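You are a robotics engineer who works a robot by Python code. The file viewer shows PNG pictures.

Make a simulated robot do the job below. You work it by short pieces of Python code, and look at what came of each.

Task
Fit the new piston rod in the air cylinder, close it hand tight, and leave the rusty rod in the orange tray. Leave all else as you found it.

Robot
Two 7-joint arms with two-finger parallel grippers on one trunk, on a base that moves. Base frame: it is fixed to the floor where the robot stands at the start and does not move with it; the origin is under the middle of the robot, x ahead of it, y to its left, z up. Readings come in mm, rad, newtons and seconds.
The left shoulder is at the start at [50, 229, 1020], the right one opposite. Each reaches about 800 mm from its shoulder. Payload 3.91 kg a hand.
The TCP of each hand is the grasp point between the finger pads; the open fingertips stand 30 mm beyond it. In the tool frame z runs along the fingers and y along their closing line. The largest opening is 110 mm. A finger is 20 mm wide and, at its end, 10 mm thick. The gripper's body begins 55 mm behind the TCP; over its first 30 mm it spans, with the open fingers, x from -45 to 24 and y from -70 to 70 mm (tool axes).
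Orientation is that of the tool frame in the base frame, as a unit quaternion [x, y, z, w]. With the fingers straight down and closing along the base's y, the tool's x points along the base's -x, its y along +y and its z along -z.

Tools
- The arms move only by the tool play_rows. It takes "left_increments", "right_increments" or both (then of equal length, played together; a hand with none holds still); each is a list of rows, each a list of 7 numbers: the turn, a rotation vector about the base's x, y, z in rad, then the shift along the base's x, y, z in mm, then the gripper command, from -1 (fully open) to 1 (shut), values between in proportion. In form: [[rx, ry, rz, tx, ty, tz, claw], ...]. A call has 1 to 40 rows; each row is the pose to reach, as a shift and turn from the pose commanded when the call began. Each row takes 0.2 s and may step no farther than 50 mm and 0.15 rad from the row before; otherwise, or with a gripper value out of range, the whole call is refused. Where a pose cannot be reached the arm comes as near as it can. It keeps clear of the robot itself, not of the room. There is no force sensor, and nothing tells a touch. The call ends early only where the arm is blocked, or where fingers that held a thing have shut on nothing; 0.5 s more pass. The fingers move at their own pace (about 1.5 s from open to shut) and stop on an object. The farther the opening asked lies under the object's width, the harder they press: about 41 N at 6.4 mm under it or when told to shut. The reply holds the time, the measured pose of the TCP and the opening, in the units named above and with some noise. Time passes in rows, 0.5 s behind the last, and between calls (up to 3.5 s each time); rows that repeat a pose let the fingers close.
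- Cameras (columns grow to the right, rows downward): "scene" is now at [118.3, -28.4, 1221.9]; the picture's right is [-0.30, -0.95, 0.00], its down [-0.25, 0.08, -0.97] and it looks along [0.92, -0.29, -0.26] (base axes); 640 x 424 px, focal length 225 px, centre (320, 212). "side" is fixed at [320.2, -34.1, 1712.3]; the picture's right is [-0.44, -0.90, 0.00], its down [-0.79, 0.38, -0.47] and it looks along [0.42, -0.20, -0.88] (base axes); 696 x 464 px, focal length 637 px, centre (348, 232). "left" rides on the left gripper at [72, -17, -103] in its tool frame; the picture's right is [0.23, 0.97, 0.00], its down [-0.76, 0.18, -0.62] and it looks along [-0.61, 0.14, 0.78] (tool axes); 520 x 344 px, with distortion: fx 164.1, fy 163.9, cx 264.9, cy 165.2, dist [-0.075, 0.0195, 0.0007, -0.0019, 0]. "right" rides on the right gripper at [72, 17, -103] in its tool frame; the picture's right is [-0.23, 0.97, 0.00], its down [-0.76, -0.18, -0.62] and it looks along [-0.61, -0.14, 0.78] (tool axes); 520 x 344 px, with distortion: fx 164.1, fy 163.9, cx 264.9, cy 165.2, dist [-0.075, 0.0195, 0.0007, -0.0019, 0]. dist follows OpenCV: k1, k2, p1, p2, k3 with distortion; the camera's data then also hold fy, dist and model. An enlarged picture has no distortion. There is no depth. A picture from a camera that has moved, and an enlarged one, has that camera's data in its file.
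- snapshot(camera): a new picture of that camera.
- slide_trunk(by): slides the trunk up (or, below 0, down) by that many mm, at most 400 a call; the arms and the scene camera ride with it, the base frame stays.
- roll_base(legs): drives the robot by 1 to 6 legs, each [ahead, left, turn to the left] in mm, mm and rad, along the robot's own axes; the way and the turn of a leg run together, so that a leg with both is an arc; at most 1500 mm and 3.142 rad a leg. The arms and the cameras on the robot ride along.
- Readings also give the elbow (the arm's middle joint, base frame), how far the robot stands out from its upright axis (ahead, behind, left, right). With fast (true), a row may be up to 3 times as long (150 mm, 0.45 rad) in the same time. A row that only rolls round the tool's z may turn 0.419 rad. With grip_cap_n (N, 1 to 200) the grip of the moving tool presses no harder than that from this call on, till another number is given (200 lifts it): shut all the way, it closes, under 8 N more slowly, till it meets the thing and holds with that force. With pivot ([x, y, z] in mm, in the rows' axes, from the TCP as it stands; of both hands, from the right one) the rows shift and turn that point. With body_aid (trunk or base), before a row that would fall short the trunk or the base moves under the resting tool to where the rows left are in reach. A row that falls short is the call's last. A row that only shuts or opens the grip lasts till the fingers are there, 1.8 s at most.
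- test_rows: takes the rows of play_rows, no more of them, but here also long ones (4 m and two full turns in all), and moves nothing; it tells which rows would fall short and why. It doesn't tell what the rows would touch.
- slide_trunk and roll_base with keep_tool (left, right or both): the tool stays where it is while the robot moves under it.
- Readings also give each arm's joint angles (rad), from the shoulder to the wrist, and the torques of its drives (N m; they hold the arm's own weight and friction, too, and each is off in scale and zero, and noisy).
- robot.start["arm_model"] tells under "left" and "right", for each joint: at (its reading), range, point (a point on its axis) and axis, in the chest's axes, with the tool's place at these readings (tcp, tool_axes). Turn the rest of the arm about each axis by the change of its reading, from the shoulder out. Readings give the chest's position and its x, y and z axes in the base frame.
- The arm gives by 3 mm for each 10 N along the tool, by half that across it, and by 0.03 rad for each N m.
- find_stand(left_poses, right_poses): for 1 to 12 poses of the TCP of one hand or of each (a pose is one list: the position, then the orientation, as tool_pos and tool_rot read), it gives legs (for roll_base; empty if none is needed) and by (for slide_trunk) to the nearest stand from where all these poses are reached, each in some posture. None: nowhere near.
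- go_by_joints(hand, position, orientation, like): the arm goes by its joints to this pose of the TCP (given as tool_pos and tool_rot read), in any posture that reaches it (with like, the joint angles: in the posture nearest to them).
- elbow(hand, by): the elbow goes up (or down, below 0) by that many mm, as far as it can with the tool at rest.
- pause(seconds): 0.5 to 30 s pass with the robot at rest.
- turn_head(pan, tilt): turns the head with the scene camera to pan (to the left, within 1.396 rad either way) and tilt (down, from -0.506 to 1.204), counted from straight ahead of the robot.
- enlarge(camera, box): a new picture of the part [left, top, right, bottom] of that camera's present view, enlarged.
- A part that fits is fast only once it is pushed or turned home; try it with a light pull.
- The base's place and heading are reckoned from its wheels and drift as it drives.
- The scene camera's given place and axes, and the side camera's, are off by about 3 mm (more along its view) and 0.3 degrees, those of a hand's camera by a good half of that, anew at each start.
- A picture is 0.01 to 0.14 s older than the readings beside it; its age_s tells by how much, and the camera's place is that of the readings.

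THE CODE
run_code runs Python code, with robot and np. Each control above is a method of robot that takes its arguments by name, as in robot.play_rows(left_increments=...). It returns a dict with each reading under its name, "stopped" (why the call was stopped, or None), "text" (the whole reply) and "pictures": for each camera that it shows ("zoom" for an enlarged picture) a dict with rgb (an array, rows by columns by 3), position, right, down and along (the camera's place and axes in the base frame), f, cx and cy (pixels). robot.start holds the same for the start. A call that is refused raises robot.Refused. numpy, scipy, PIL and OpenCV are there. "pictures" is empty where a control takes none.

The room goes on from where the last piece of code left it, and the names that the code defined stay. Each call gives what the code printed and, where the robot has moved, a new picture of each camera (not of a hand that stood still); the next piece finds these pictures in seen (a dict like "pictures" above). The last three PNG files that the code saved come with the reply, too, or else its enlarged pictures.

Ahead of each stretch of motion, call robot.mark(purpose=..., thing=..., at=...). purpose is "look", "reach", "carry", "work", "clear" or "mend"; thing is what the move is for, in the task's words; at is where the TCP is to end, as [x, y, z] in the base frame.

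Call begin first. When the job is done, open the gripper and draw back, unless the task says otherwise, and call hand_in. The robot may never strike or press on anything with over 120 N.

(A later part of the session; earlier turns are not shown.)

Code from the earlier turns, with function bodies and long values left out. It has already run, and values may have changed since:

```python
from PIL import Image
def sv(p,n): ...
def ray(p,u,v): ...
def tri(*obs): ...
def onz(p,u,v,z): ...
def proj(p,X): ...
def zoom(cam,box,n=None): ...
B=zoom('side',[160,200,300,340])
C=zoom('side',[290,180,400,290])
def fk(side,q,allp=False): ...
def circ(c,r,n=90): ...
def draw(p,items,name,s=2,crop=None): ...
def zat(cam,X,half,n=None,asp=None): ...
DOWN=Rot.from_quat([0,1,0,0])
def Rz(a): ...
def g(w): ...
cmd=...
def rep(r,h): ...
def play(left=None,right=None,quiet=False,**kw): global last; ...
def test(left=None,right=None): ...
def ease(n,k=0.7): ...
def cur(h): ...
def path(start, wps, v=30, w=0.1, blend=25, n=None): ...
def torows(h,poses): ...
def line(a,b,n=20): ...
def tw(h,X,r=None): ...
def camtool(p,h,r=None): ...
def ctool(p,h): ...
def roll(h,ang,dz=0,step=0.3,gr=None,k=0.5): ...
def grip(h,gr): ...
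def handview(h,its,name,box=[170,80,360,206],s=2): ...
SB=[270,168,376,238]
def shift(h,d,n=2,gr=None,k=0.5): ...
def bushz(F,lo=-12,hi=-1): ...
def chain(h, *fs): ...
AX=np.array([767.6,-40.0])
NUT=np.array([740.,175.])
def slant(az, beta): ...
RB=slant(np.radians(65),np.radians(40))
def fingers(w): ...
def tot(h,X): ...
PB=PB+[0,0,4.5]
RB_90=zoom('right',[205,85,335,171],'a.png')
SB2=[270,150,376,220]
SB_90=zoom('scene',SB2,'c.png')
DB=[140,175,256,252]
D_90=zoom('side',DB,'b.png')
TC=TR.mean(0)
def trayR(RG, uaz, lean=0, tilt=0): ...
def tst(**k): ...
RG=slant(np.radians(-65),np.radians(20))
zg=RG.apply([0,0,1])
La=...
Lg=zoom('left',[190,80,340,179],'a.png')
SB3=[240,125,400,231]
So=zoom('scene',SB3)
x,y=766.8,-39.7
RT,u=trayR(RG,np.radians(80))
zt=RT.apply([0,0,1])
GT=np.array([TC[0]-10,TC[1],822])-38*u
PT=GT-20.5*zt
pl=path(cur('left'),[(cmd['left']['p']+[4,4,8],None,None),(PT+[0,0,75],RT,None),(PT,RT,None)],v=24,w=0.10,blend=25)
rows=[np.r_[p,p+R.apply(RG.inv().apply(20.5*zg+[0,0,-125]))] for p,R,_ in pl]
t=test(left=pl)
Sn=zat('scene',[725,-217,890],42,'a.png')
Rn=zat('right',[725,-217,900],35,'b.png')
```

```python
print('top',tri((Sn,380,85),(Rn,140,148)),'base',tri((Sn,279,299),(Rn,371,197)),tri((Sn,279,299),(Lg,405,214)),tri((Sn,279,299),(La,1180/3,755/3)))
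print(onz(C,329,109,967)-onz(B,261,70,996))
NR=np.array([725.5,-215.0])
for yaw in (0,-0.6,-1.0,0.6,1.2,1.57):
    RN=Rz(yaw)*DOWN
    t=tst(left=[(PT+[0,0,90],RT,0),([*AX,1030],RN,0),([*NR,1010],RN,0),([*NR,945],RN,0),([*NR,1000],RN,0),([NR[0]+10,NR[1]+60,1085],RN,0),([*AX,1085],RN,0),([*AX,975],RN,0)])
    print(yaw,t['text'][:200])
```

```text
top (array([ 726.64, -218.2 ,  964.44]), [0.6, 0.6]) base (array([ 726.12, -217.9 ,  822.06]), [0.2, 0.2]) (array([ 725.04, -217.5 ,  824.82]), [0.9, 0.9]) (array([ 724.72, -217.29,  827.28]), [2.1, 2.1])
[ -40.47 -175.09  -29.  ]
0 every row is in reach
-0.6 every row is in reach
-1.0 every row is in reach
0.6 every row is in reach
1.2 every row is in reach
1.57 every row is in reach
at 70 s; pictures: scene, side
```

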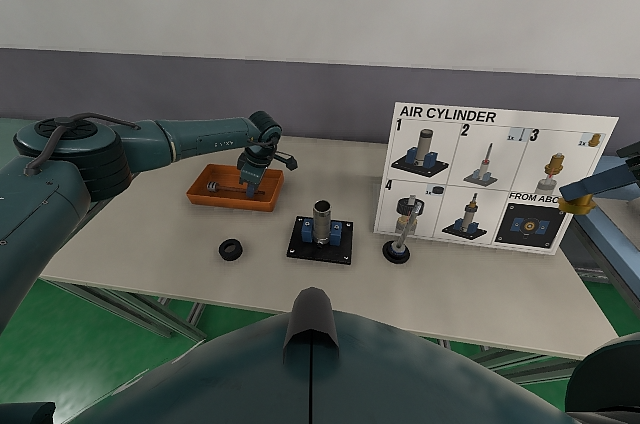

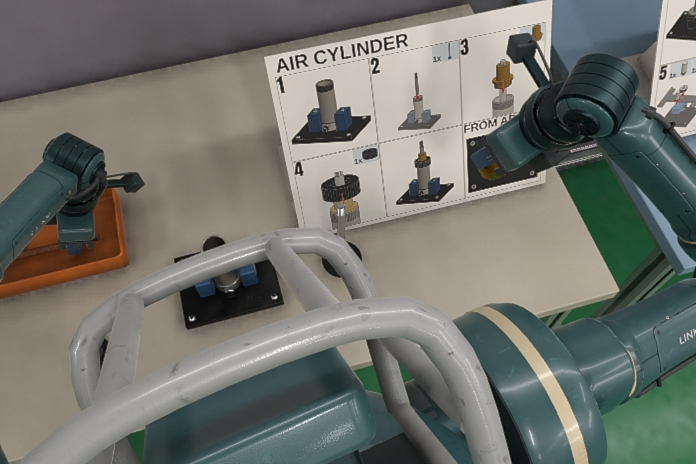

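```python
NR=np.array([726.0,-215.8]);RN=Rz(1.57)*DOWN
robot.mark(purpose='clear',thing='rusty rod',at=list(map(float,PT+[0,0,80])))
r=play(left=chain('left',lambda:grip('left',g(20))))
pl=path(cur('left'),[(PT+[0,0,85],None,g(26)),([800,-40,1015],RN,g(32)),([*NR,1008],RN,g(32))],v=27,blend=40)
print(np.array([p for p,_,_ in pl]))
robot.mark(purpose='reach',thing='new piston rod',at=[*NR,935])
r=play(left=pl)
Ln=zoom('left',[200,60,330,146])
x,y=NR
it=[circ([x,y,965],5,20),circ([x,y,823],15.5,40)]
draw(ctool(Ln,'left'),[tot('left',X) for X in it]+fingers(32),'a.png',s=3)
Sn=zat('scene',[725,-217,920],55)
draw(Sn,[tw('left',line([0,0,0],[0,0,185],38))]+[tw('left',X) for X in fingers(32)],'b.png')
zoom('scene',[170,130,320,229],'c.png');
```

```text
left t 70.6 stop None pos [930.4 149.  835.8] err [ 1.   -1.01  2.04] roterr mrad [ 3.5   1.15 -4.92] w 19.9 
   q [ 1.51  0.25 -1.86  1.   -1.74  1.48 -0.95] tq [14.61  0.79  4.45 -0.93 -0.08 -0.04  0.05] elbow [ 694.5  265.4 1096.5] chest z 1119.8
[[ 929.4   150.01  844.4 ]
 [ 929.4   150.01  860.04]
 [ 929.4   150.01  880.13]
 [ 927.9   147.81  902.29]
 [ 922.06  139.23  922.49]
 [ 910.6   122.4   938.63]
 [ 893.9    97.87  950.61]
 [ 876.04   71.66  962.86]
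 [ 857.6    44.58  975.5 ]
 [ 838.87   17.08  988.34]
 [ 820.17  -10.45 1001.11]
 [ 803.03  -38.95 1009.99]
 [ 788.22  -68.48 1013.46]
 [ 775.54  -98.1  1012.69]
 [ 763.87 -125.83 1011.58]
 [ 753.28 -151.   1010.58]
 [ 743.98 -173.09 1009.7 ]
 [ 736.19 -191.6  1008.96]
 [ 730.12 -206.   1008.39]
 [ 726.   -215.8  1008.  ]]
left t 75.1 stop None pos [ 726.4 -216.9 1009.7] err [ 0.4 -1.1  1.7] roterr mrad [ 2.83 -0.   -4.86] w 32.2 
   q [ 1.78 -0.37 -1.55  1.04 -1.38  1.63 -0.15] tq [12.75  2.31  5.36 -1.12 -0.12 -0.13  0.14] elbow [ 665.9   76.5 1182. ] chest z 1119.7
at 75 s; pictures: scene, left, side, a.png, b.png, c.png
```

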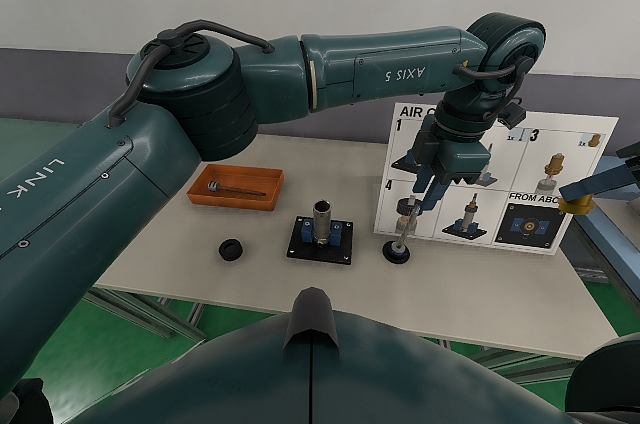

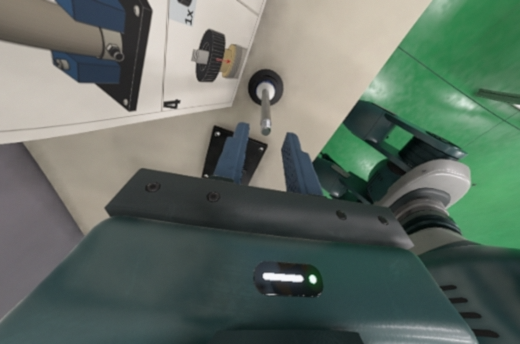

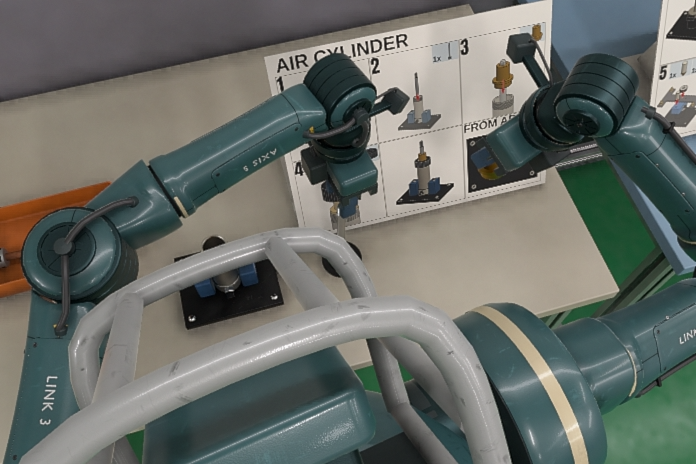

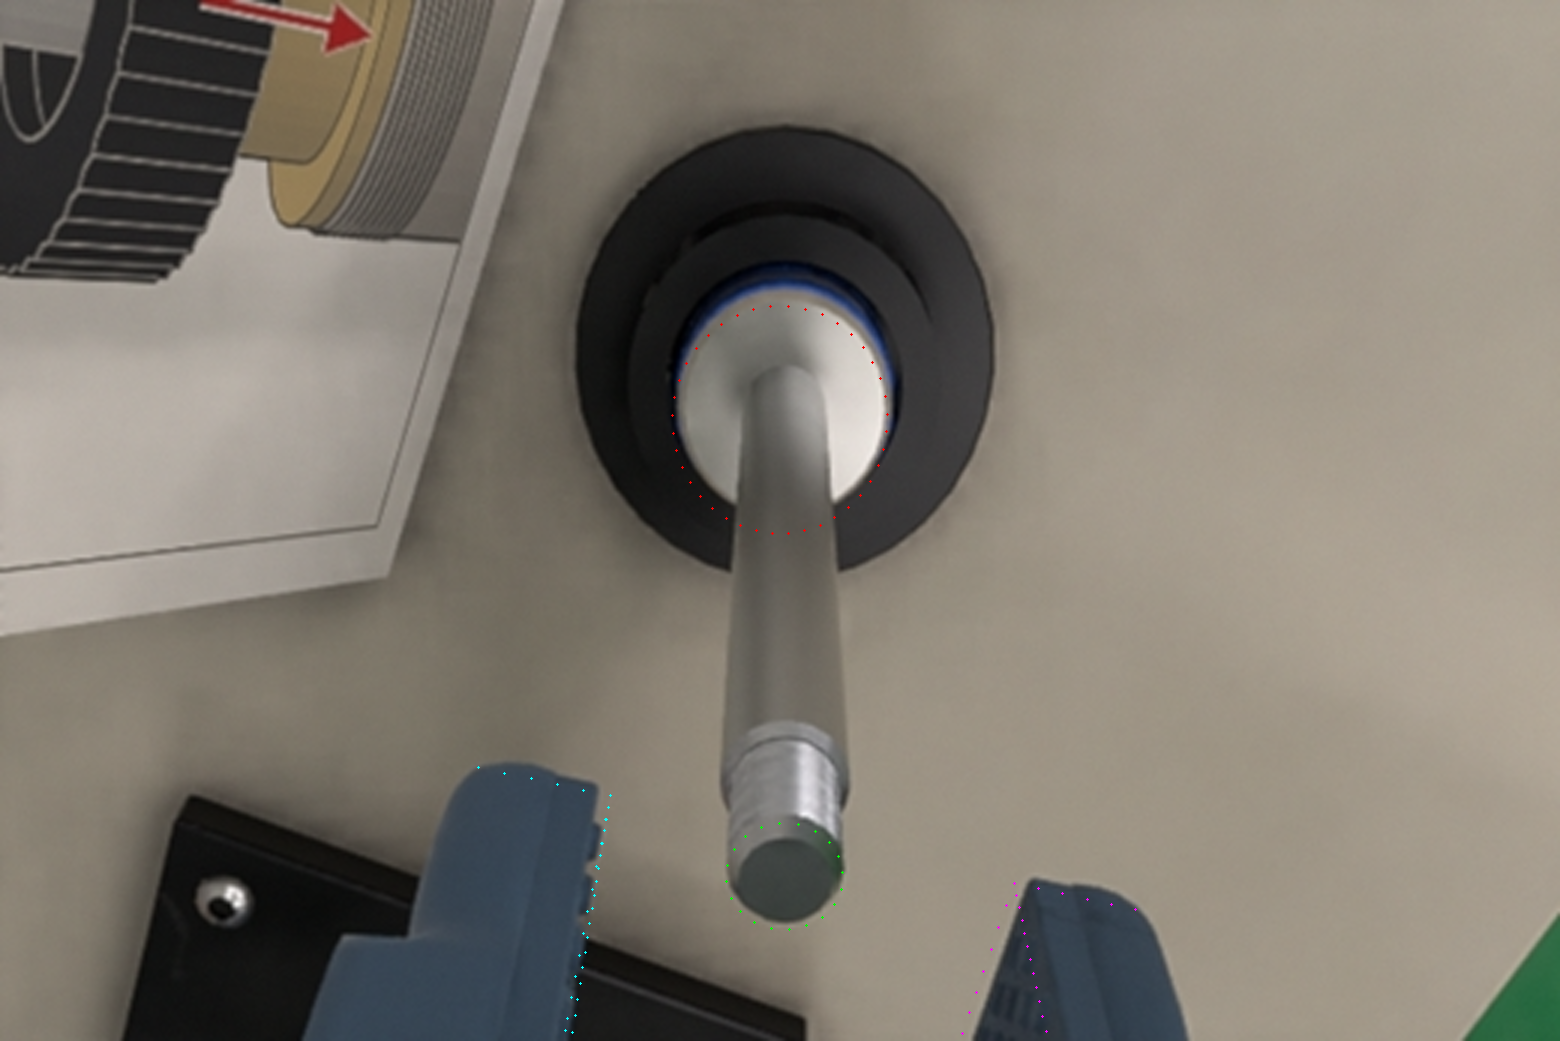

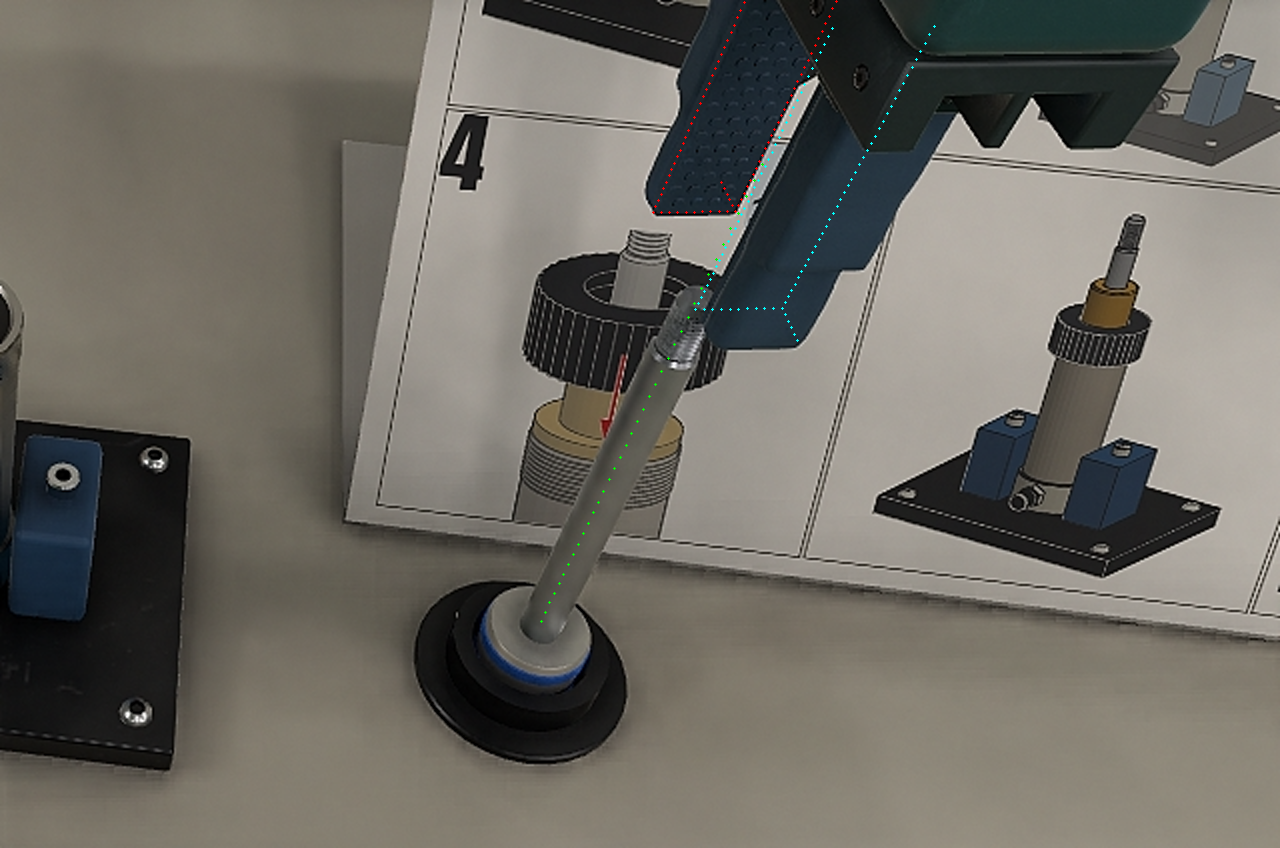

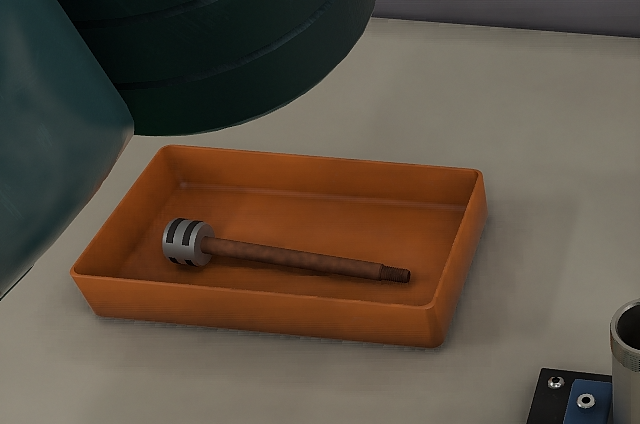

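```python
NR=np.array([725.9,-216.4])
r=play(left=chain('left',lambda:path(cur('left'),[([*NR,936],RN,g(26))],n=5),lambda:grip('left',1)))
Ln1=zoom('left',[200,70,330,156],'a.png')
robot.mark(purpose='carry',thing='new piston rod',at=[*AX,967])
r=play(left=shift('left',[0,0,30],n=4))
Ln2=zoom('left',[200,70,330,156],'b.png')
Sn=zat('scene',[725,-217,900],50,'c.png')
```

```text
left t 76.9 stop None pos [ 726.1 -218.3  936.3] err [ 0.2 -1.9  0.3] roterr mrad [ 5.66 -0.   -4.86] w 11.2 
   q [ 1.66 -0.37 -1.66  1.09 -1.45  1.51 -0.13] tq [12.67  0.66  5.52 -0.86  0.03 -0.07  0.1 ] elbow [ 669.4   78.3 1141.4] chest z 1119.7
left t 78.0 stop None pos [ 726.2 -218.2  965.7] err [ 0.3 -1.8 -0.3] roterr mrad [ 5.66 -0.   -4.86] w 11.1 
   q [ 1.71 -0.37 -1.61  1.07 -1.42  1.56 -0.13] tq [12.88  1.42  5.8  -1.45 -0.01 -0.02  0.05] elbow [ 666.1   74.9 1158.5] chest z 1119.7
at 78 s; pictures: scene, left, side, a.png, b.png, c.png
```

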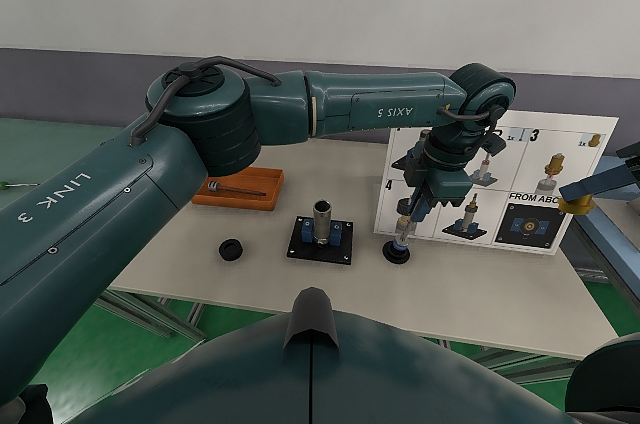

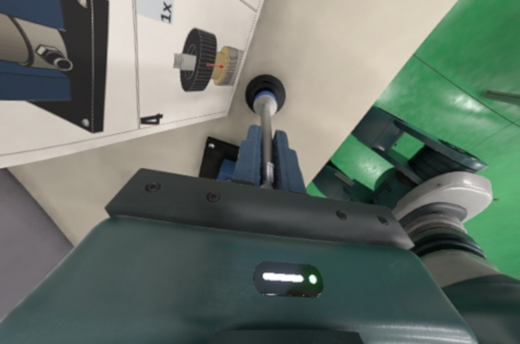

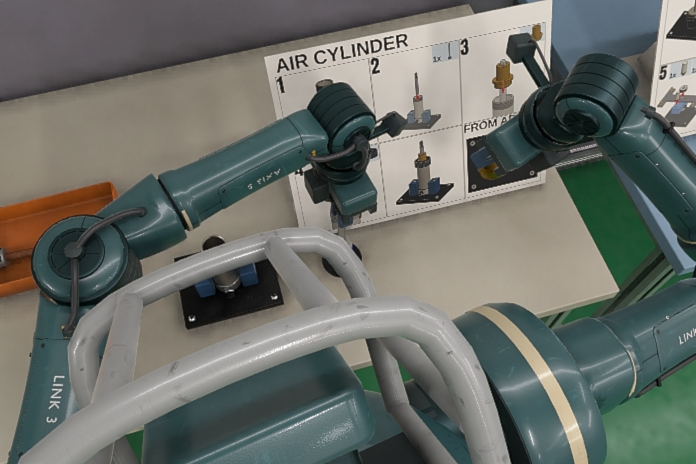

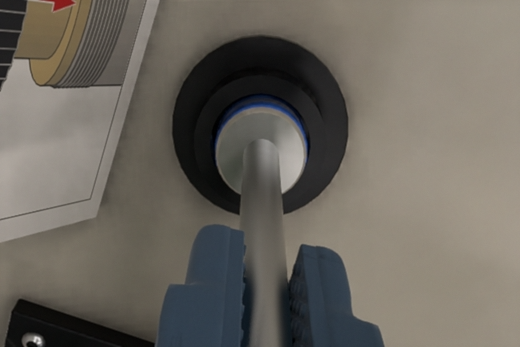

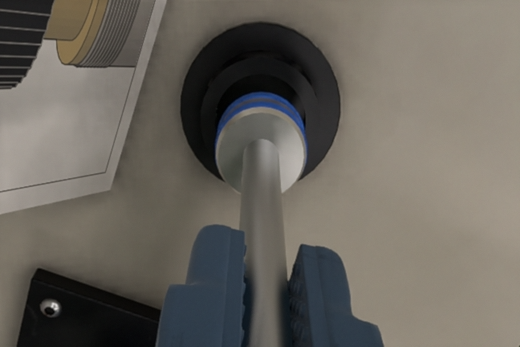

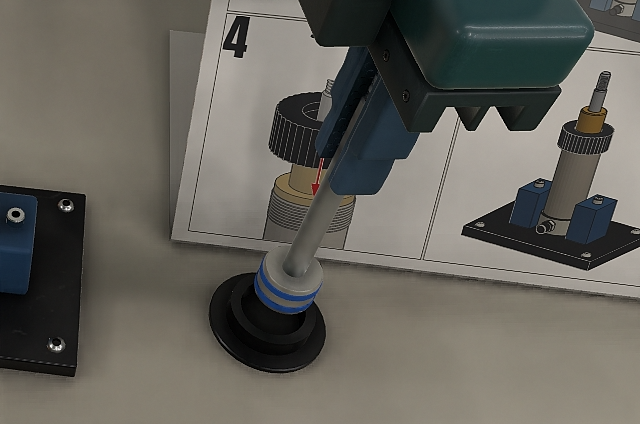

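```python
pl=path(cur('left'),[([748,-120,1082],None,None),([*AX,1082],None,None),([*AX,1066],None,None)],v=22,blend=18)
print(np.array([p for p,_,_ in pl]))
t=test(left=pl)
if t['text'].startswith('every'):
    r=play(left=pl)
    Lp=zoom('left',[222,72,308,129],'a.png')
    Sp=zoom('scene',SB,'b.png');Dp=zoom('side',[150,195,266,272],'c.png')
```

```text
[[ 727.31 -210.25  973.4 ]
 [ 729.6  -200.25  985.44]
 [ 732.6  -187.16 1001.19]
 [ 736.13 -171.76 1019.72]
 [ 740.02 -154.81 1040.11]
 [ 744.08 -137.1  1061.43]
 [ 748.66 -117.5  1078.53]
 [ 754.61  -93.03 1082.  ]
 [ 760.4   -69.37 1082.  ]
 [ 765.    -50.61 1080.62]
 [ 767.48  -40.48 1075.23]
 [ 767.6   -40.   1066.  ]]
every row is in reach
left t 80.8 stop None pos [ 767.6  -40.9 1066.2] err [-0.  -0.9  0.2] roterr mrad [ 5.66 -0.   -4.86] w 11.1 
   q [ 1.84  0.18 -1.47  1.5  -1.32  1.74 -0.22] tq [13.93  0.94  6.53 -1.65 -0.06 -0.1   0.12] elbow [ 685.8  242.8 1204. ] chest z 1119.7
at 81 s; pictures: scene, left, side, a.png, b.png, c.png
```

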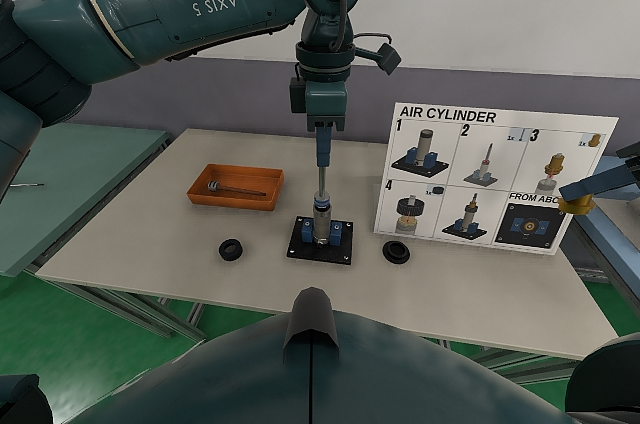

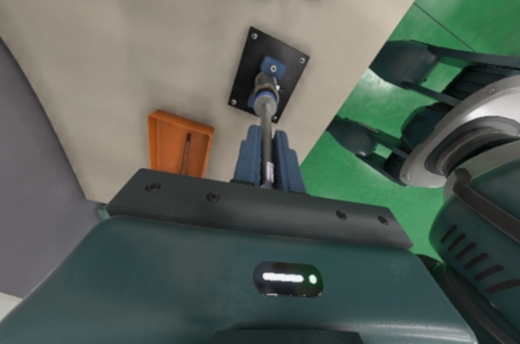

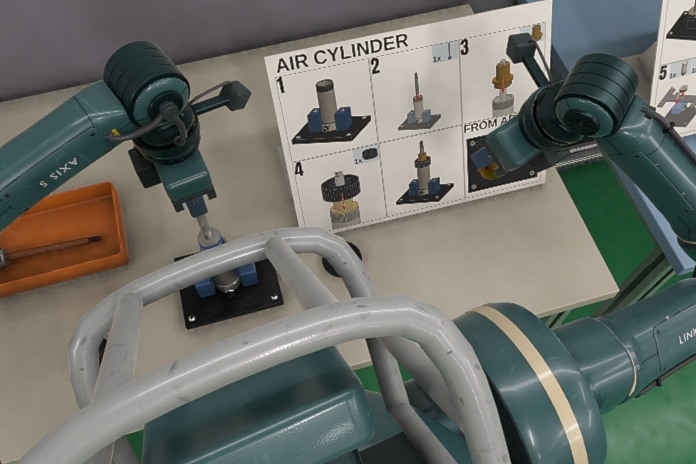

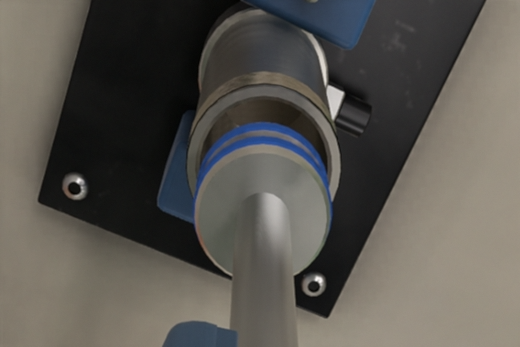

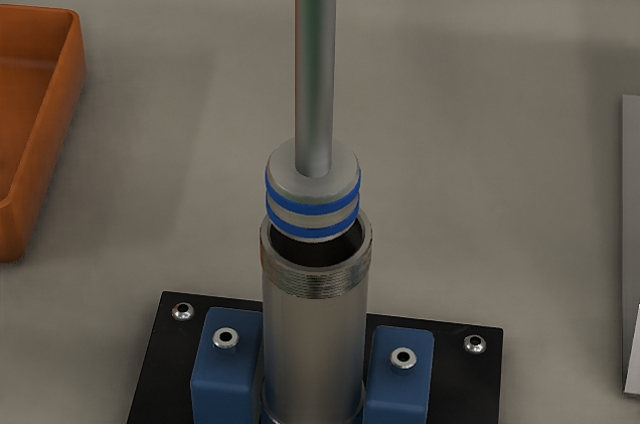

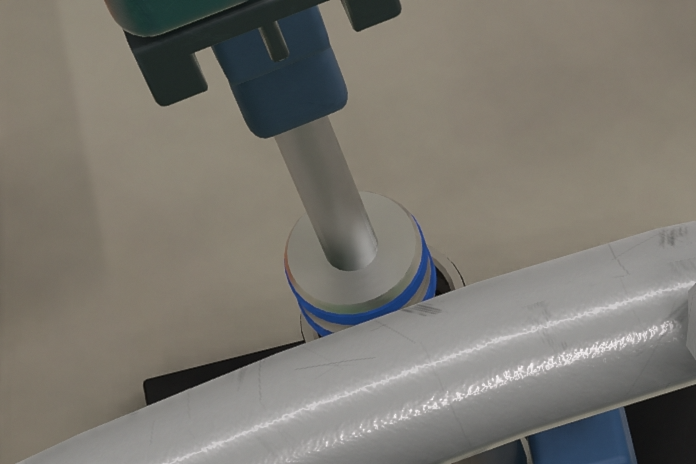

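```python
AXI=AX+[-0.3,-1.15]
robot.mark(purpose='work',thing='new piston rod',at=[*AXI,966])
r=play(left=[(np.array([*AXI,z]),RN,1.) for z in (1065,1062.5,1060,1057,1054,1051)])
Lp=zoom('left',[222,72,308,129],'a.png')
Sp=zoom('scene',SB,'b.png')
```

```text
left t 82.3 stop None pos [ 768.2  -42.2 1050. ] err [ 0.9  -1.05 -1.  ] roterr mrad [ 5.66 -0.   -4.86] w 11.1 
   q [ 1.81  0.18 -1.49  1.52 -1.34  1.71 -0.21] tq [13.82  1.86  6.76 -1.55 -0.04 -0.13  0.09] elbow [ 688.8  243.5 1193.3] chest z 1119.7
at 82 s; pictures: scene, left, side, a.png, b.png
```

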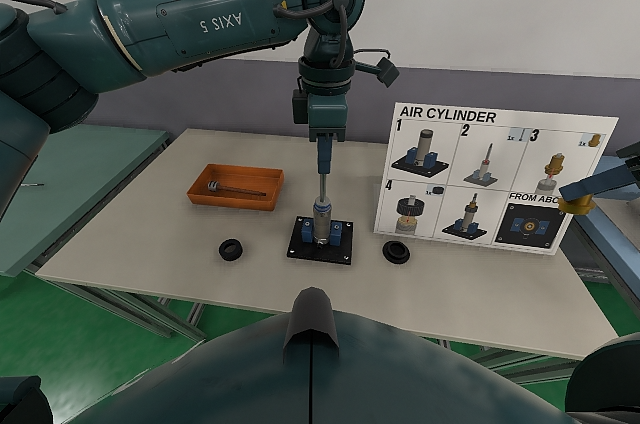

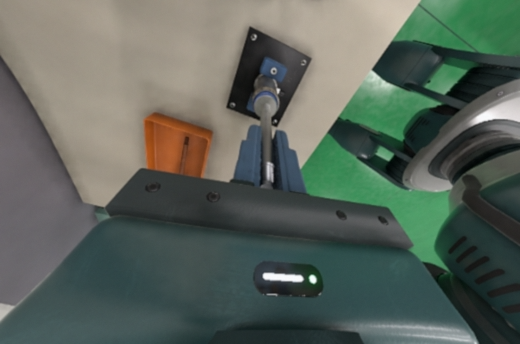

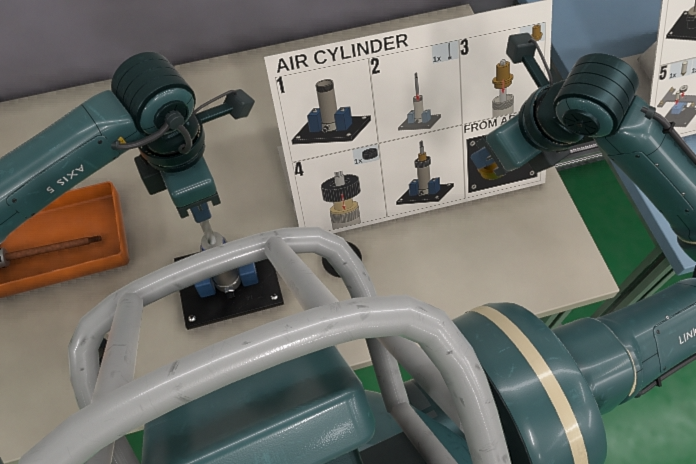

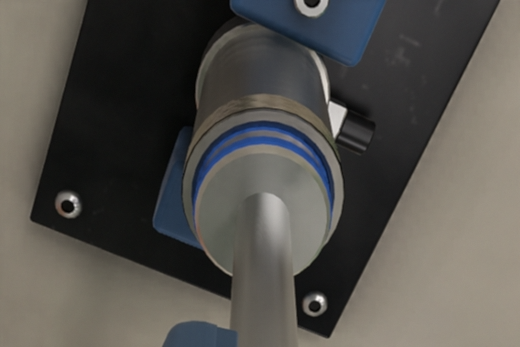

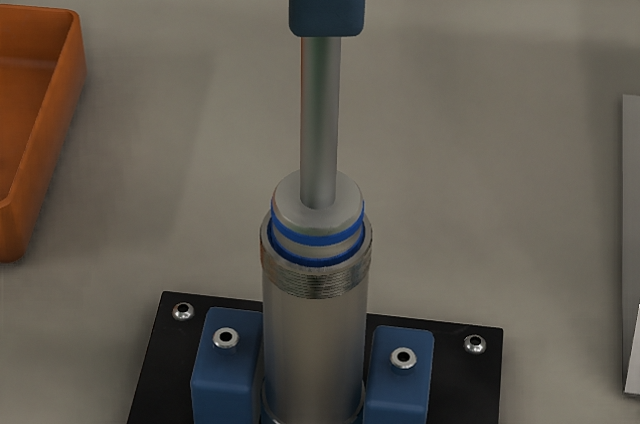

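```python
AXI=AX+[-0.1,-0.5]
r=play(left=path(cur('left'),[([*AXI,972],None,None)],n=9))
if abs(r['left_tool_pos'][2]-972)<2.5:
    r=play(left=shift('left',[0,0,-9],n=4))
Lp=zoom('left',[200,90,330,176],'a.png')
Sp=zoom('scene',SB,'b.png')
```

```text
left t 84.4 stop None pos [767.2 -42.  970.5] err [-0.3 -1.5 -1.5] roterr mrad [-1.41 -1.41 -3.44] w 11.1 
   q [ 1.68  0.21 -1.57  1.59 -1.46  1.59 -0.18] tq [14.19  1.04  7.08 -0.87 -0.07 -0.18  0.08] elbow [ 696.   251.7 1154.6] chest z 1119.7
left t 85.4 stop None pos [766.7 -41.8 963.9] err [-0.8 -1.3  0.9] roterr mrad [-1.41 -1.41 -3.44] w 11.1 
   q [ 1.68  0.21 -1.6   1.59 -1.46  1.56 -0.18] tq [13.34  0.34  6.38 -1.38 -0.14 -0.16  0.06] elbow [ 697.   248.6 1153.1] chest z 1119.8
at 85 s; pictures: scene, left, side, a.png, b.png
```

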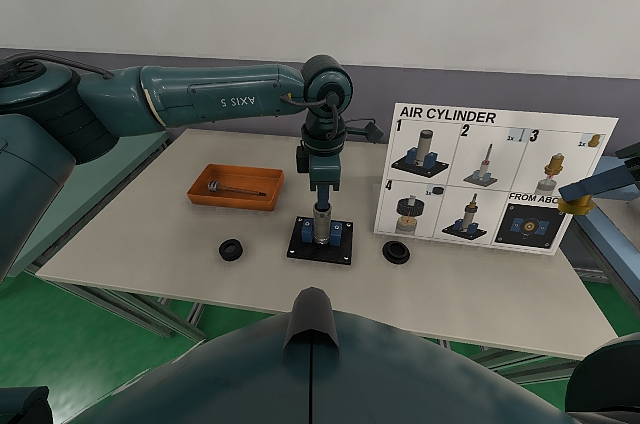

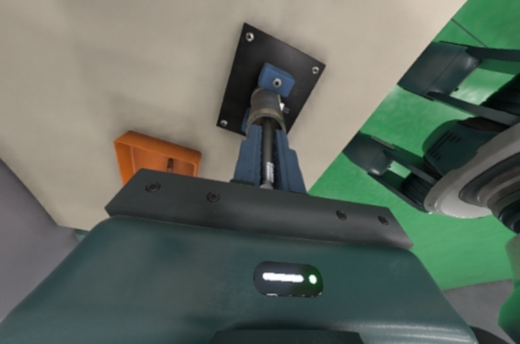

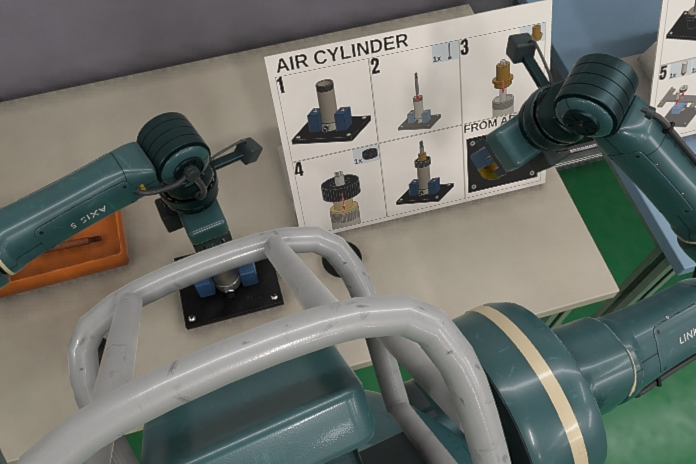

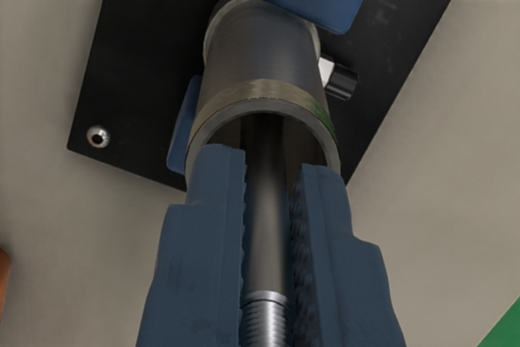

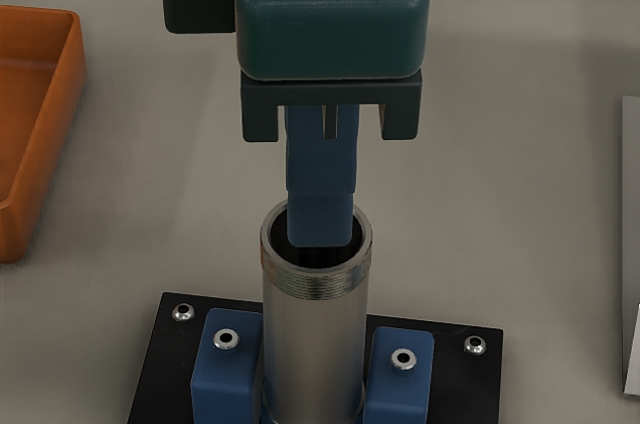

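```python
r=play(left=shift('left',[0,0,-4],n=2))
```

```text
left t 86.2 stop None pos [766.7 -42.1 963.8] err [-0.8 -1.6  4.8] roterr mrad [ 1.41 -4.24 -3.44] w 11.1 
   q [ 1.68  0.2  -1.6   1.59 -1.46  1.56 -0.18] tq [10.99  0.09  3.96 -0.9  -0.1  -0.3   0.09] elbow [ 695.4  249.3 1153.8] chest z 1119.9
at 86 s; pictures: scene, side
```

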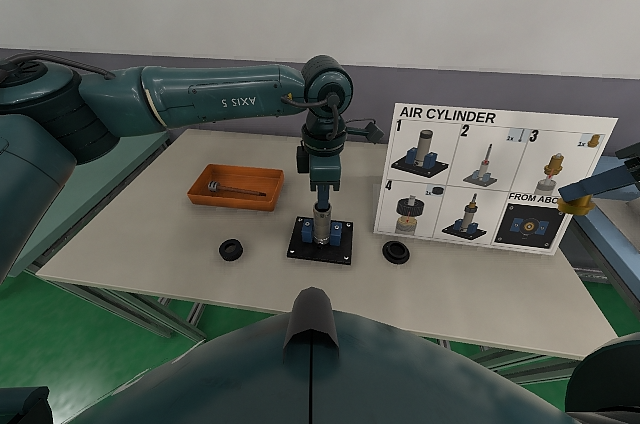

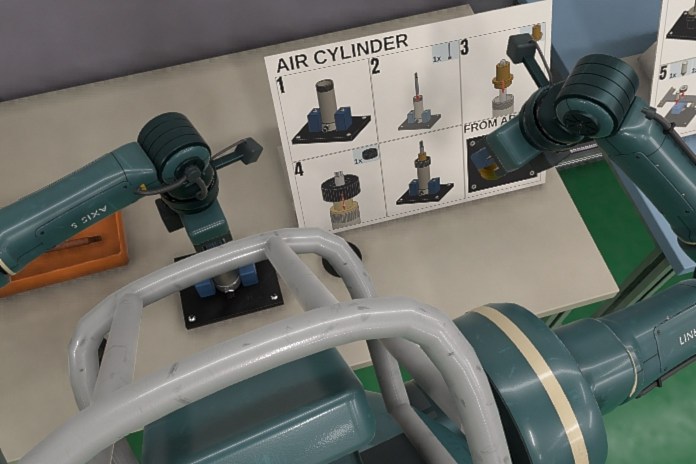

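```python
robot.mark(purpose='clear',thing='new piston rod',at=[*NUT,885])
r=play(left=chain('left',lambda:shift('left',[0,0,4.3],n=1),lambda:grip('left',g(36))))
YN2=3.05
pl=path(cur('left'),[([AXI[0],AXI[1]+30,1000],None,g(50)),([740.7,174.3,925],Rz(YN2-0.2)*DOWN,g(66)),([740.7,174.3,880],Rz(YN2)*DOWN,g(66))],n=18,blend=18)
pr=[cur('right')]*3+path(cur('right'),[(PB+[0,0,104],RB,None),(PB+[0,0,90],RB,None)],n=15,blend=8)
print(np.array([np.r_[a[0],b[0]] for a,b in zip(pl,pr)]), max((b[1]*a[1].inv()).magnitude() for a,b in zip(pl,pl[1:])))
t=test(left=pl,right=pr+[(PB+[0,0,d],RB,1) for d in (70,50,30,10,0,-5)])
```

```text
left t 87.1 stop None pos [767.4 -41.6 963.3] err [-0.1 -1.1  0. ] roterr mrad [ 1.41 -1.41 -3.44] w 36.4 
   q [ 1.68  0.2  -1.6   1.59 -1.46  1.56 -0.18] tq [14.11  1.26  6.42 -0.77 -0.07 -0.1   0.09] elbow [ 695.4  249.3 1153.8] chest z 1119.8
[[ 767.5   -33.38  972.02  660.   -400.   1070.  ]
 [ 767.5   -22.67  985.12  660.   -400.   1070.  ]
 [ 767.05   -9.8   995.78  660.   -400.   1070.  ]
 [ 765.49    3.35  994.38  663.03 -389.62 1069.81]
 [ 763.42   17.62  988.59  667.74 -373.43 1069.52]
 [ 761.15   33.25  982.24  673.89 -352.32 1069.13]
 [ 758.74   49.91  975.48  681.22 -327.19 1068.68]
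 [ 756.22   67.25  968.44  689.45 -298.94 1068.16]
 [ 753.66   84.93  961.27  698.34 -268.45 1067.61]
 [ 751.1   102.61  954.09  707.61 -236.62 1067.03]
 [ 748.58  119.95  947.06  717.02 -204.34 1066.44]
 [ 746.17  136.61  940.3   726.29 -172.51 1065.86]
 [ 743.9   152.24  933.95  735.18 -142.02 1065.31]
 [ 741.84  166.42  928.05  743.41 -113.77 1064.79]
 [ 740.79  173.68  916.82  750.74  -88.64 1064.34]
 [ 740.7   174.3   901.13  756.89  -67.53 1063.95]
 [ 740.7   174.3   888.44  760.45  -55.3  1059.61]
 [ 740.7   174.3   880.    760.71  -54.4  1049.71]] 0.12245713184822099
every row is in reach
at 87 s; pictures: scene, left, side
```

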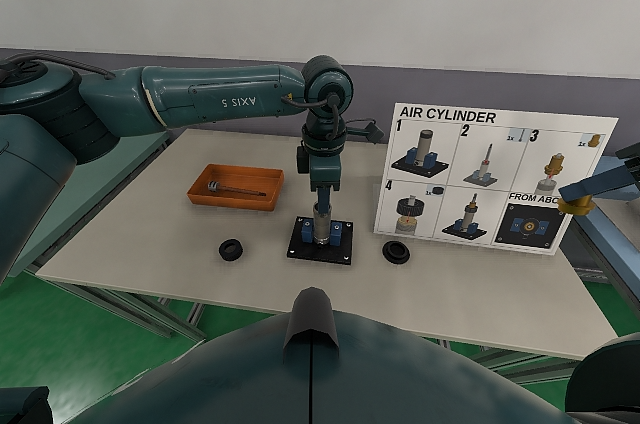

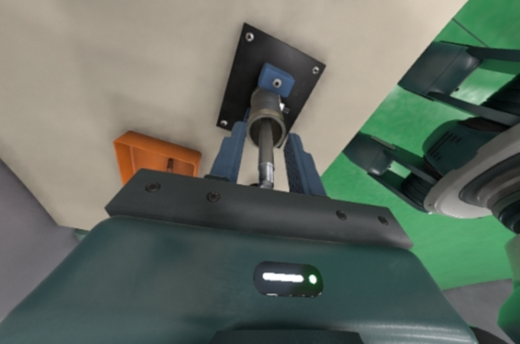

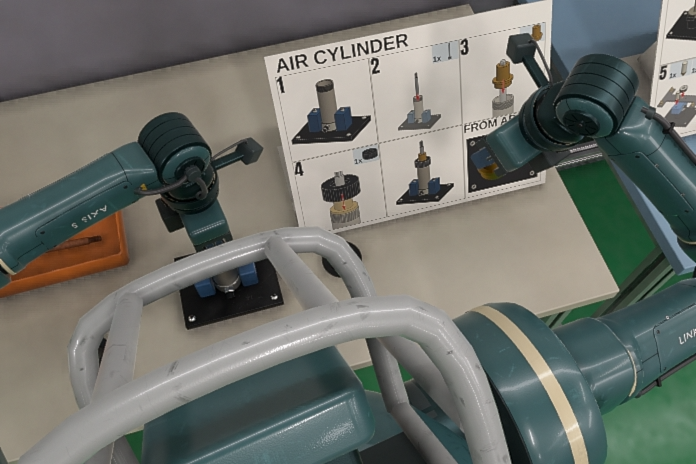

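```python
robot.mark(purpose='carry',thing='guide bush of the air cylinder',at=list(map(float,PB)))
r=play(left=pl,right=pr)
R2=zoom('right',[205,85,335,171]);S2b=zoom('scene',SB2);D2=zoom('side',DB)
def pair(a,b,n): Image.fromarray(np.hstack([a['rgb'],b['rgb']])).save(n)
pair(RB_90,R2,'a.png');pair(SB_90,S2b,'b.png');pair(D_90,D2,'c.png')
```

```text
left t 91.3 stop None pos [740.4 172.1 879.5] err [-0.3 -2.2 -0.5] roterr mrad [-0.   -0.   -2.43] w 65.0 
   q [ 1.58  0.89 -1.75  2.03 -1.64  1.41  1.05] tq [11.29  0.38  6.12  0.13 -0.07  0.    0.05] elbow [ 603.6  432.7 1117.7] chest z 1119.8
right t 91.3 stop None pos [ 760.7  -53.6 1049. ] err [-0.01  0.8  -0.71] roterr mrad [-3.25  4.79 -0.47] w 23.7 
   q [-0.9   2.4   0.99  2.16  1.78 -0.39 -2.95] tq [10.43  1.24  6.92 -3.07 -0.11  0.93 -0.04] elbow [ 580.8 -449.2 1259.9] chest z 1119.8
at 91 s; pictures: scene, right, left, side, a.png, b.png, c.png
```

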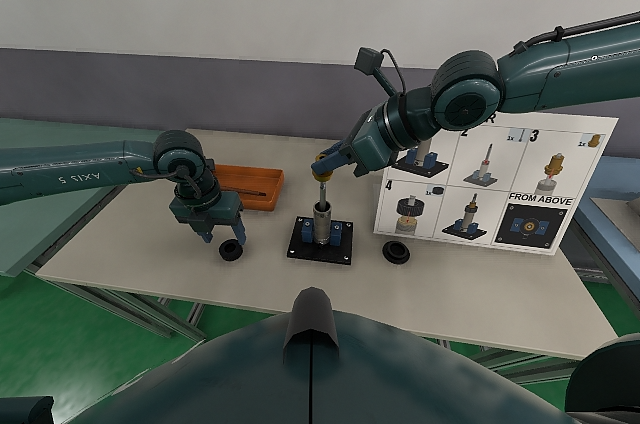

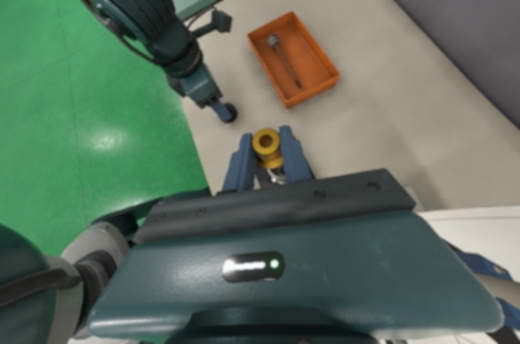

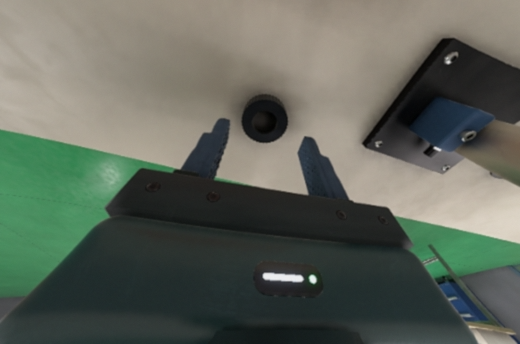

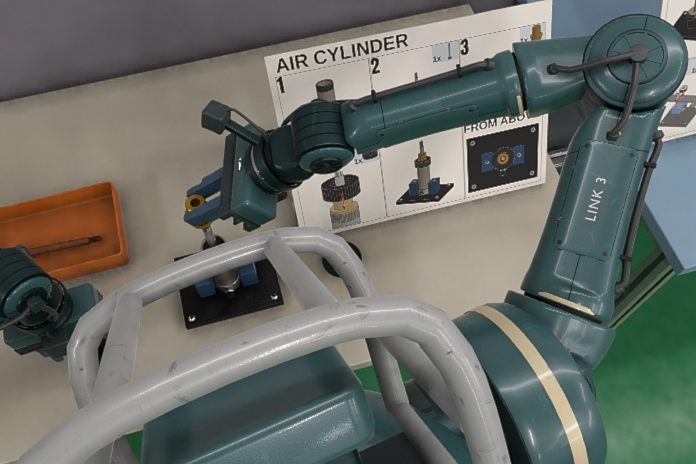

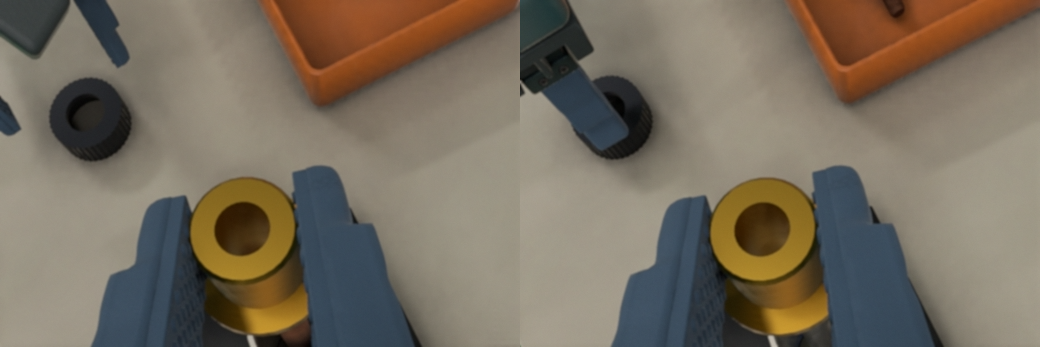

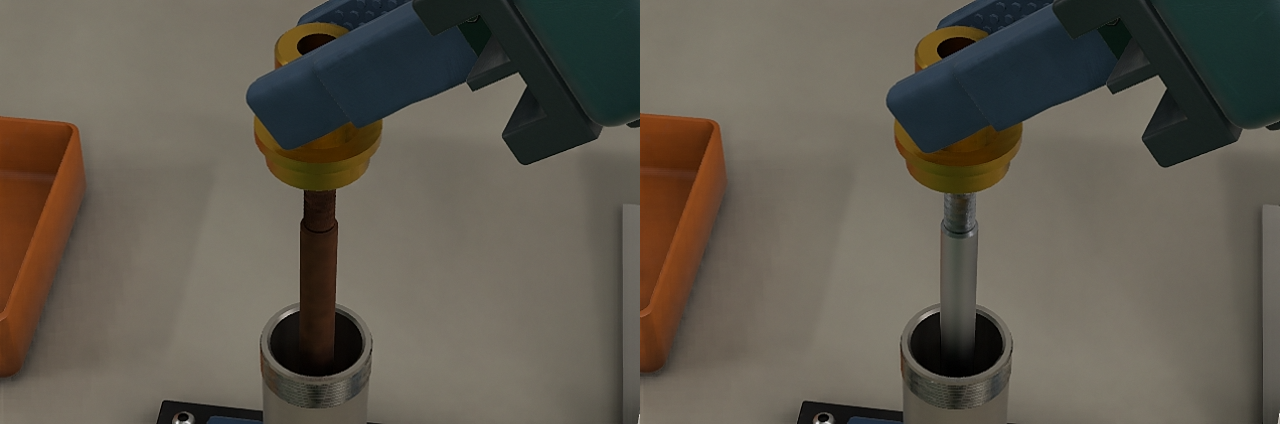

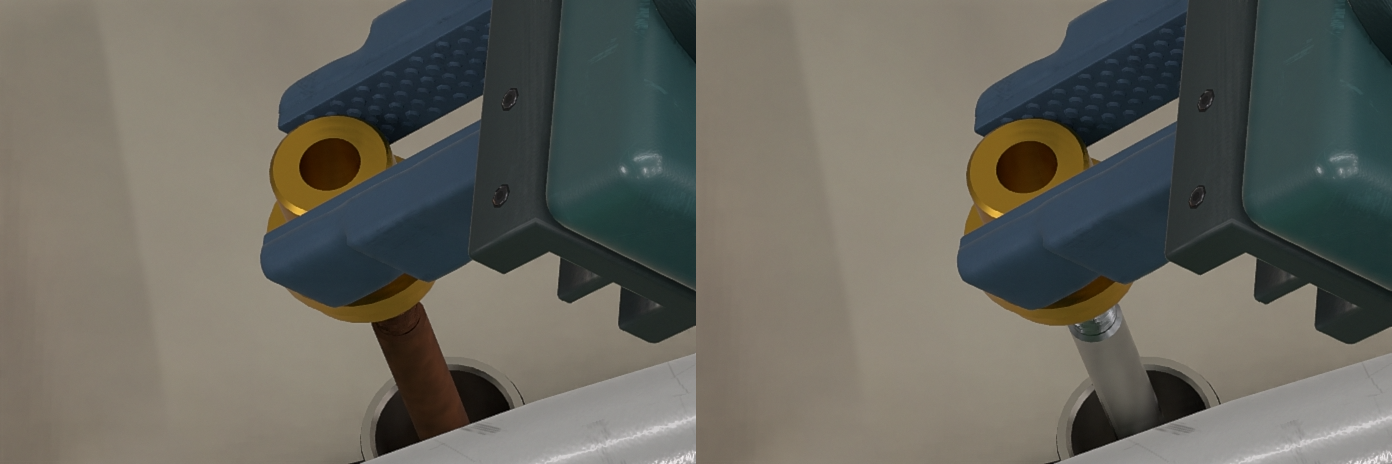

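```python
Ln=zoom('left',[215,85,319,154])
x,y=cmd['left']['p'][:2]
draw(ctool(Ln,'left'),[tot('left',circ([x,y,817.5],25.3,60)),tot('left',circ([x,y,817.5],13.5,40))],'c.png')
PB2=PB+[0,-0.5,0]
robot.mark(purpose='work',thing='guide bush of the air cylinder',at=list(map(float,PB2)))
r=play(right=[(PB2+[0,0,d],RB,1.) for d in (88,84,80,75,70,65,60)])
zoom('scene',SB2,'a.png');zoom('side',DB,'b.png');
```

```text
right t 93.2 stop None pos [ 760.8  -54.3 1020. ] err [0.09 0.6  0.29] roterr mrad [-3.25  4.79 -0.47] w 23.7 
   q [-0.92  2.43  0.91  2.17  1.62 -0.3  -2.83] tq [ 9.86  2.47  6.36 -2.92 -0.19  1.05 -0.07] elbow [ 587.  -439.8 1256.6] chest z 1119.8
at 93 s; pictures: scene, right, side, c.png, a.png, b.png
```

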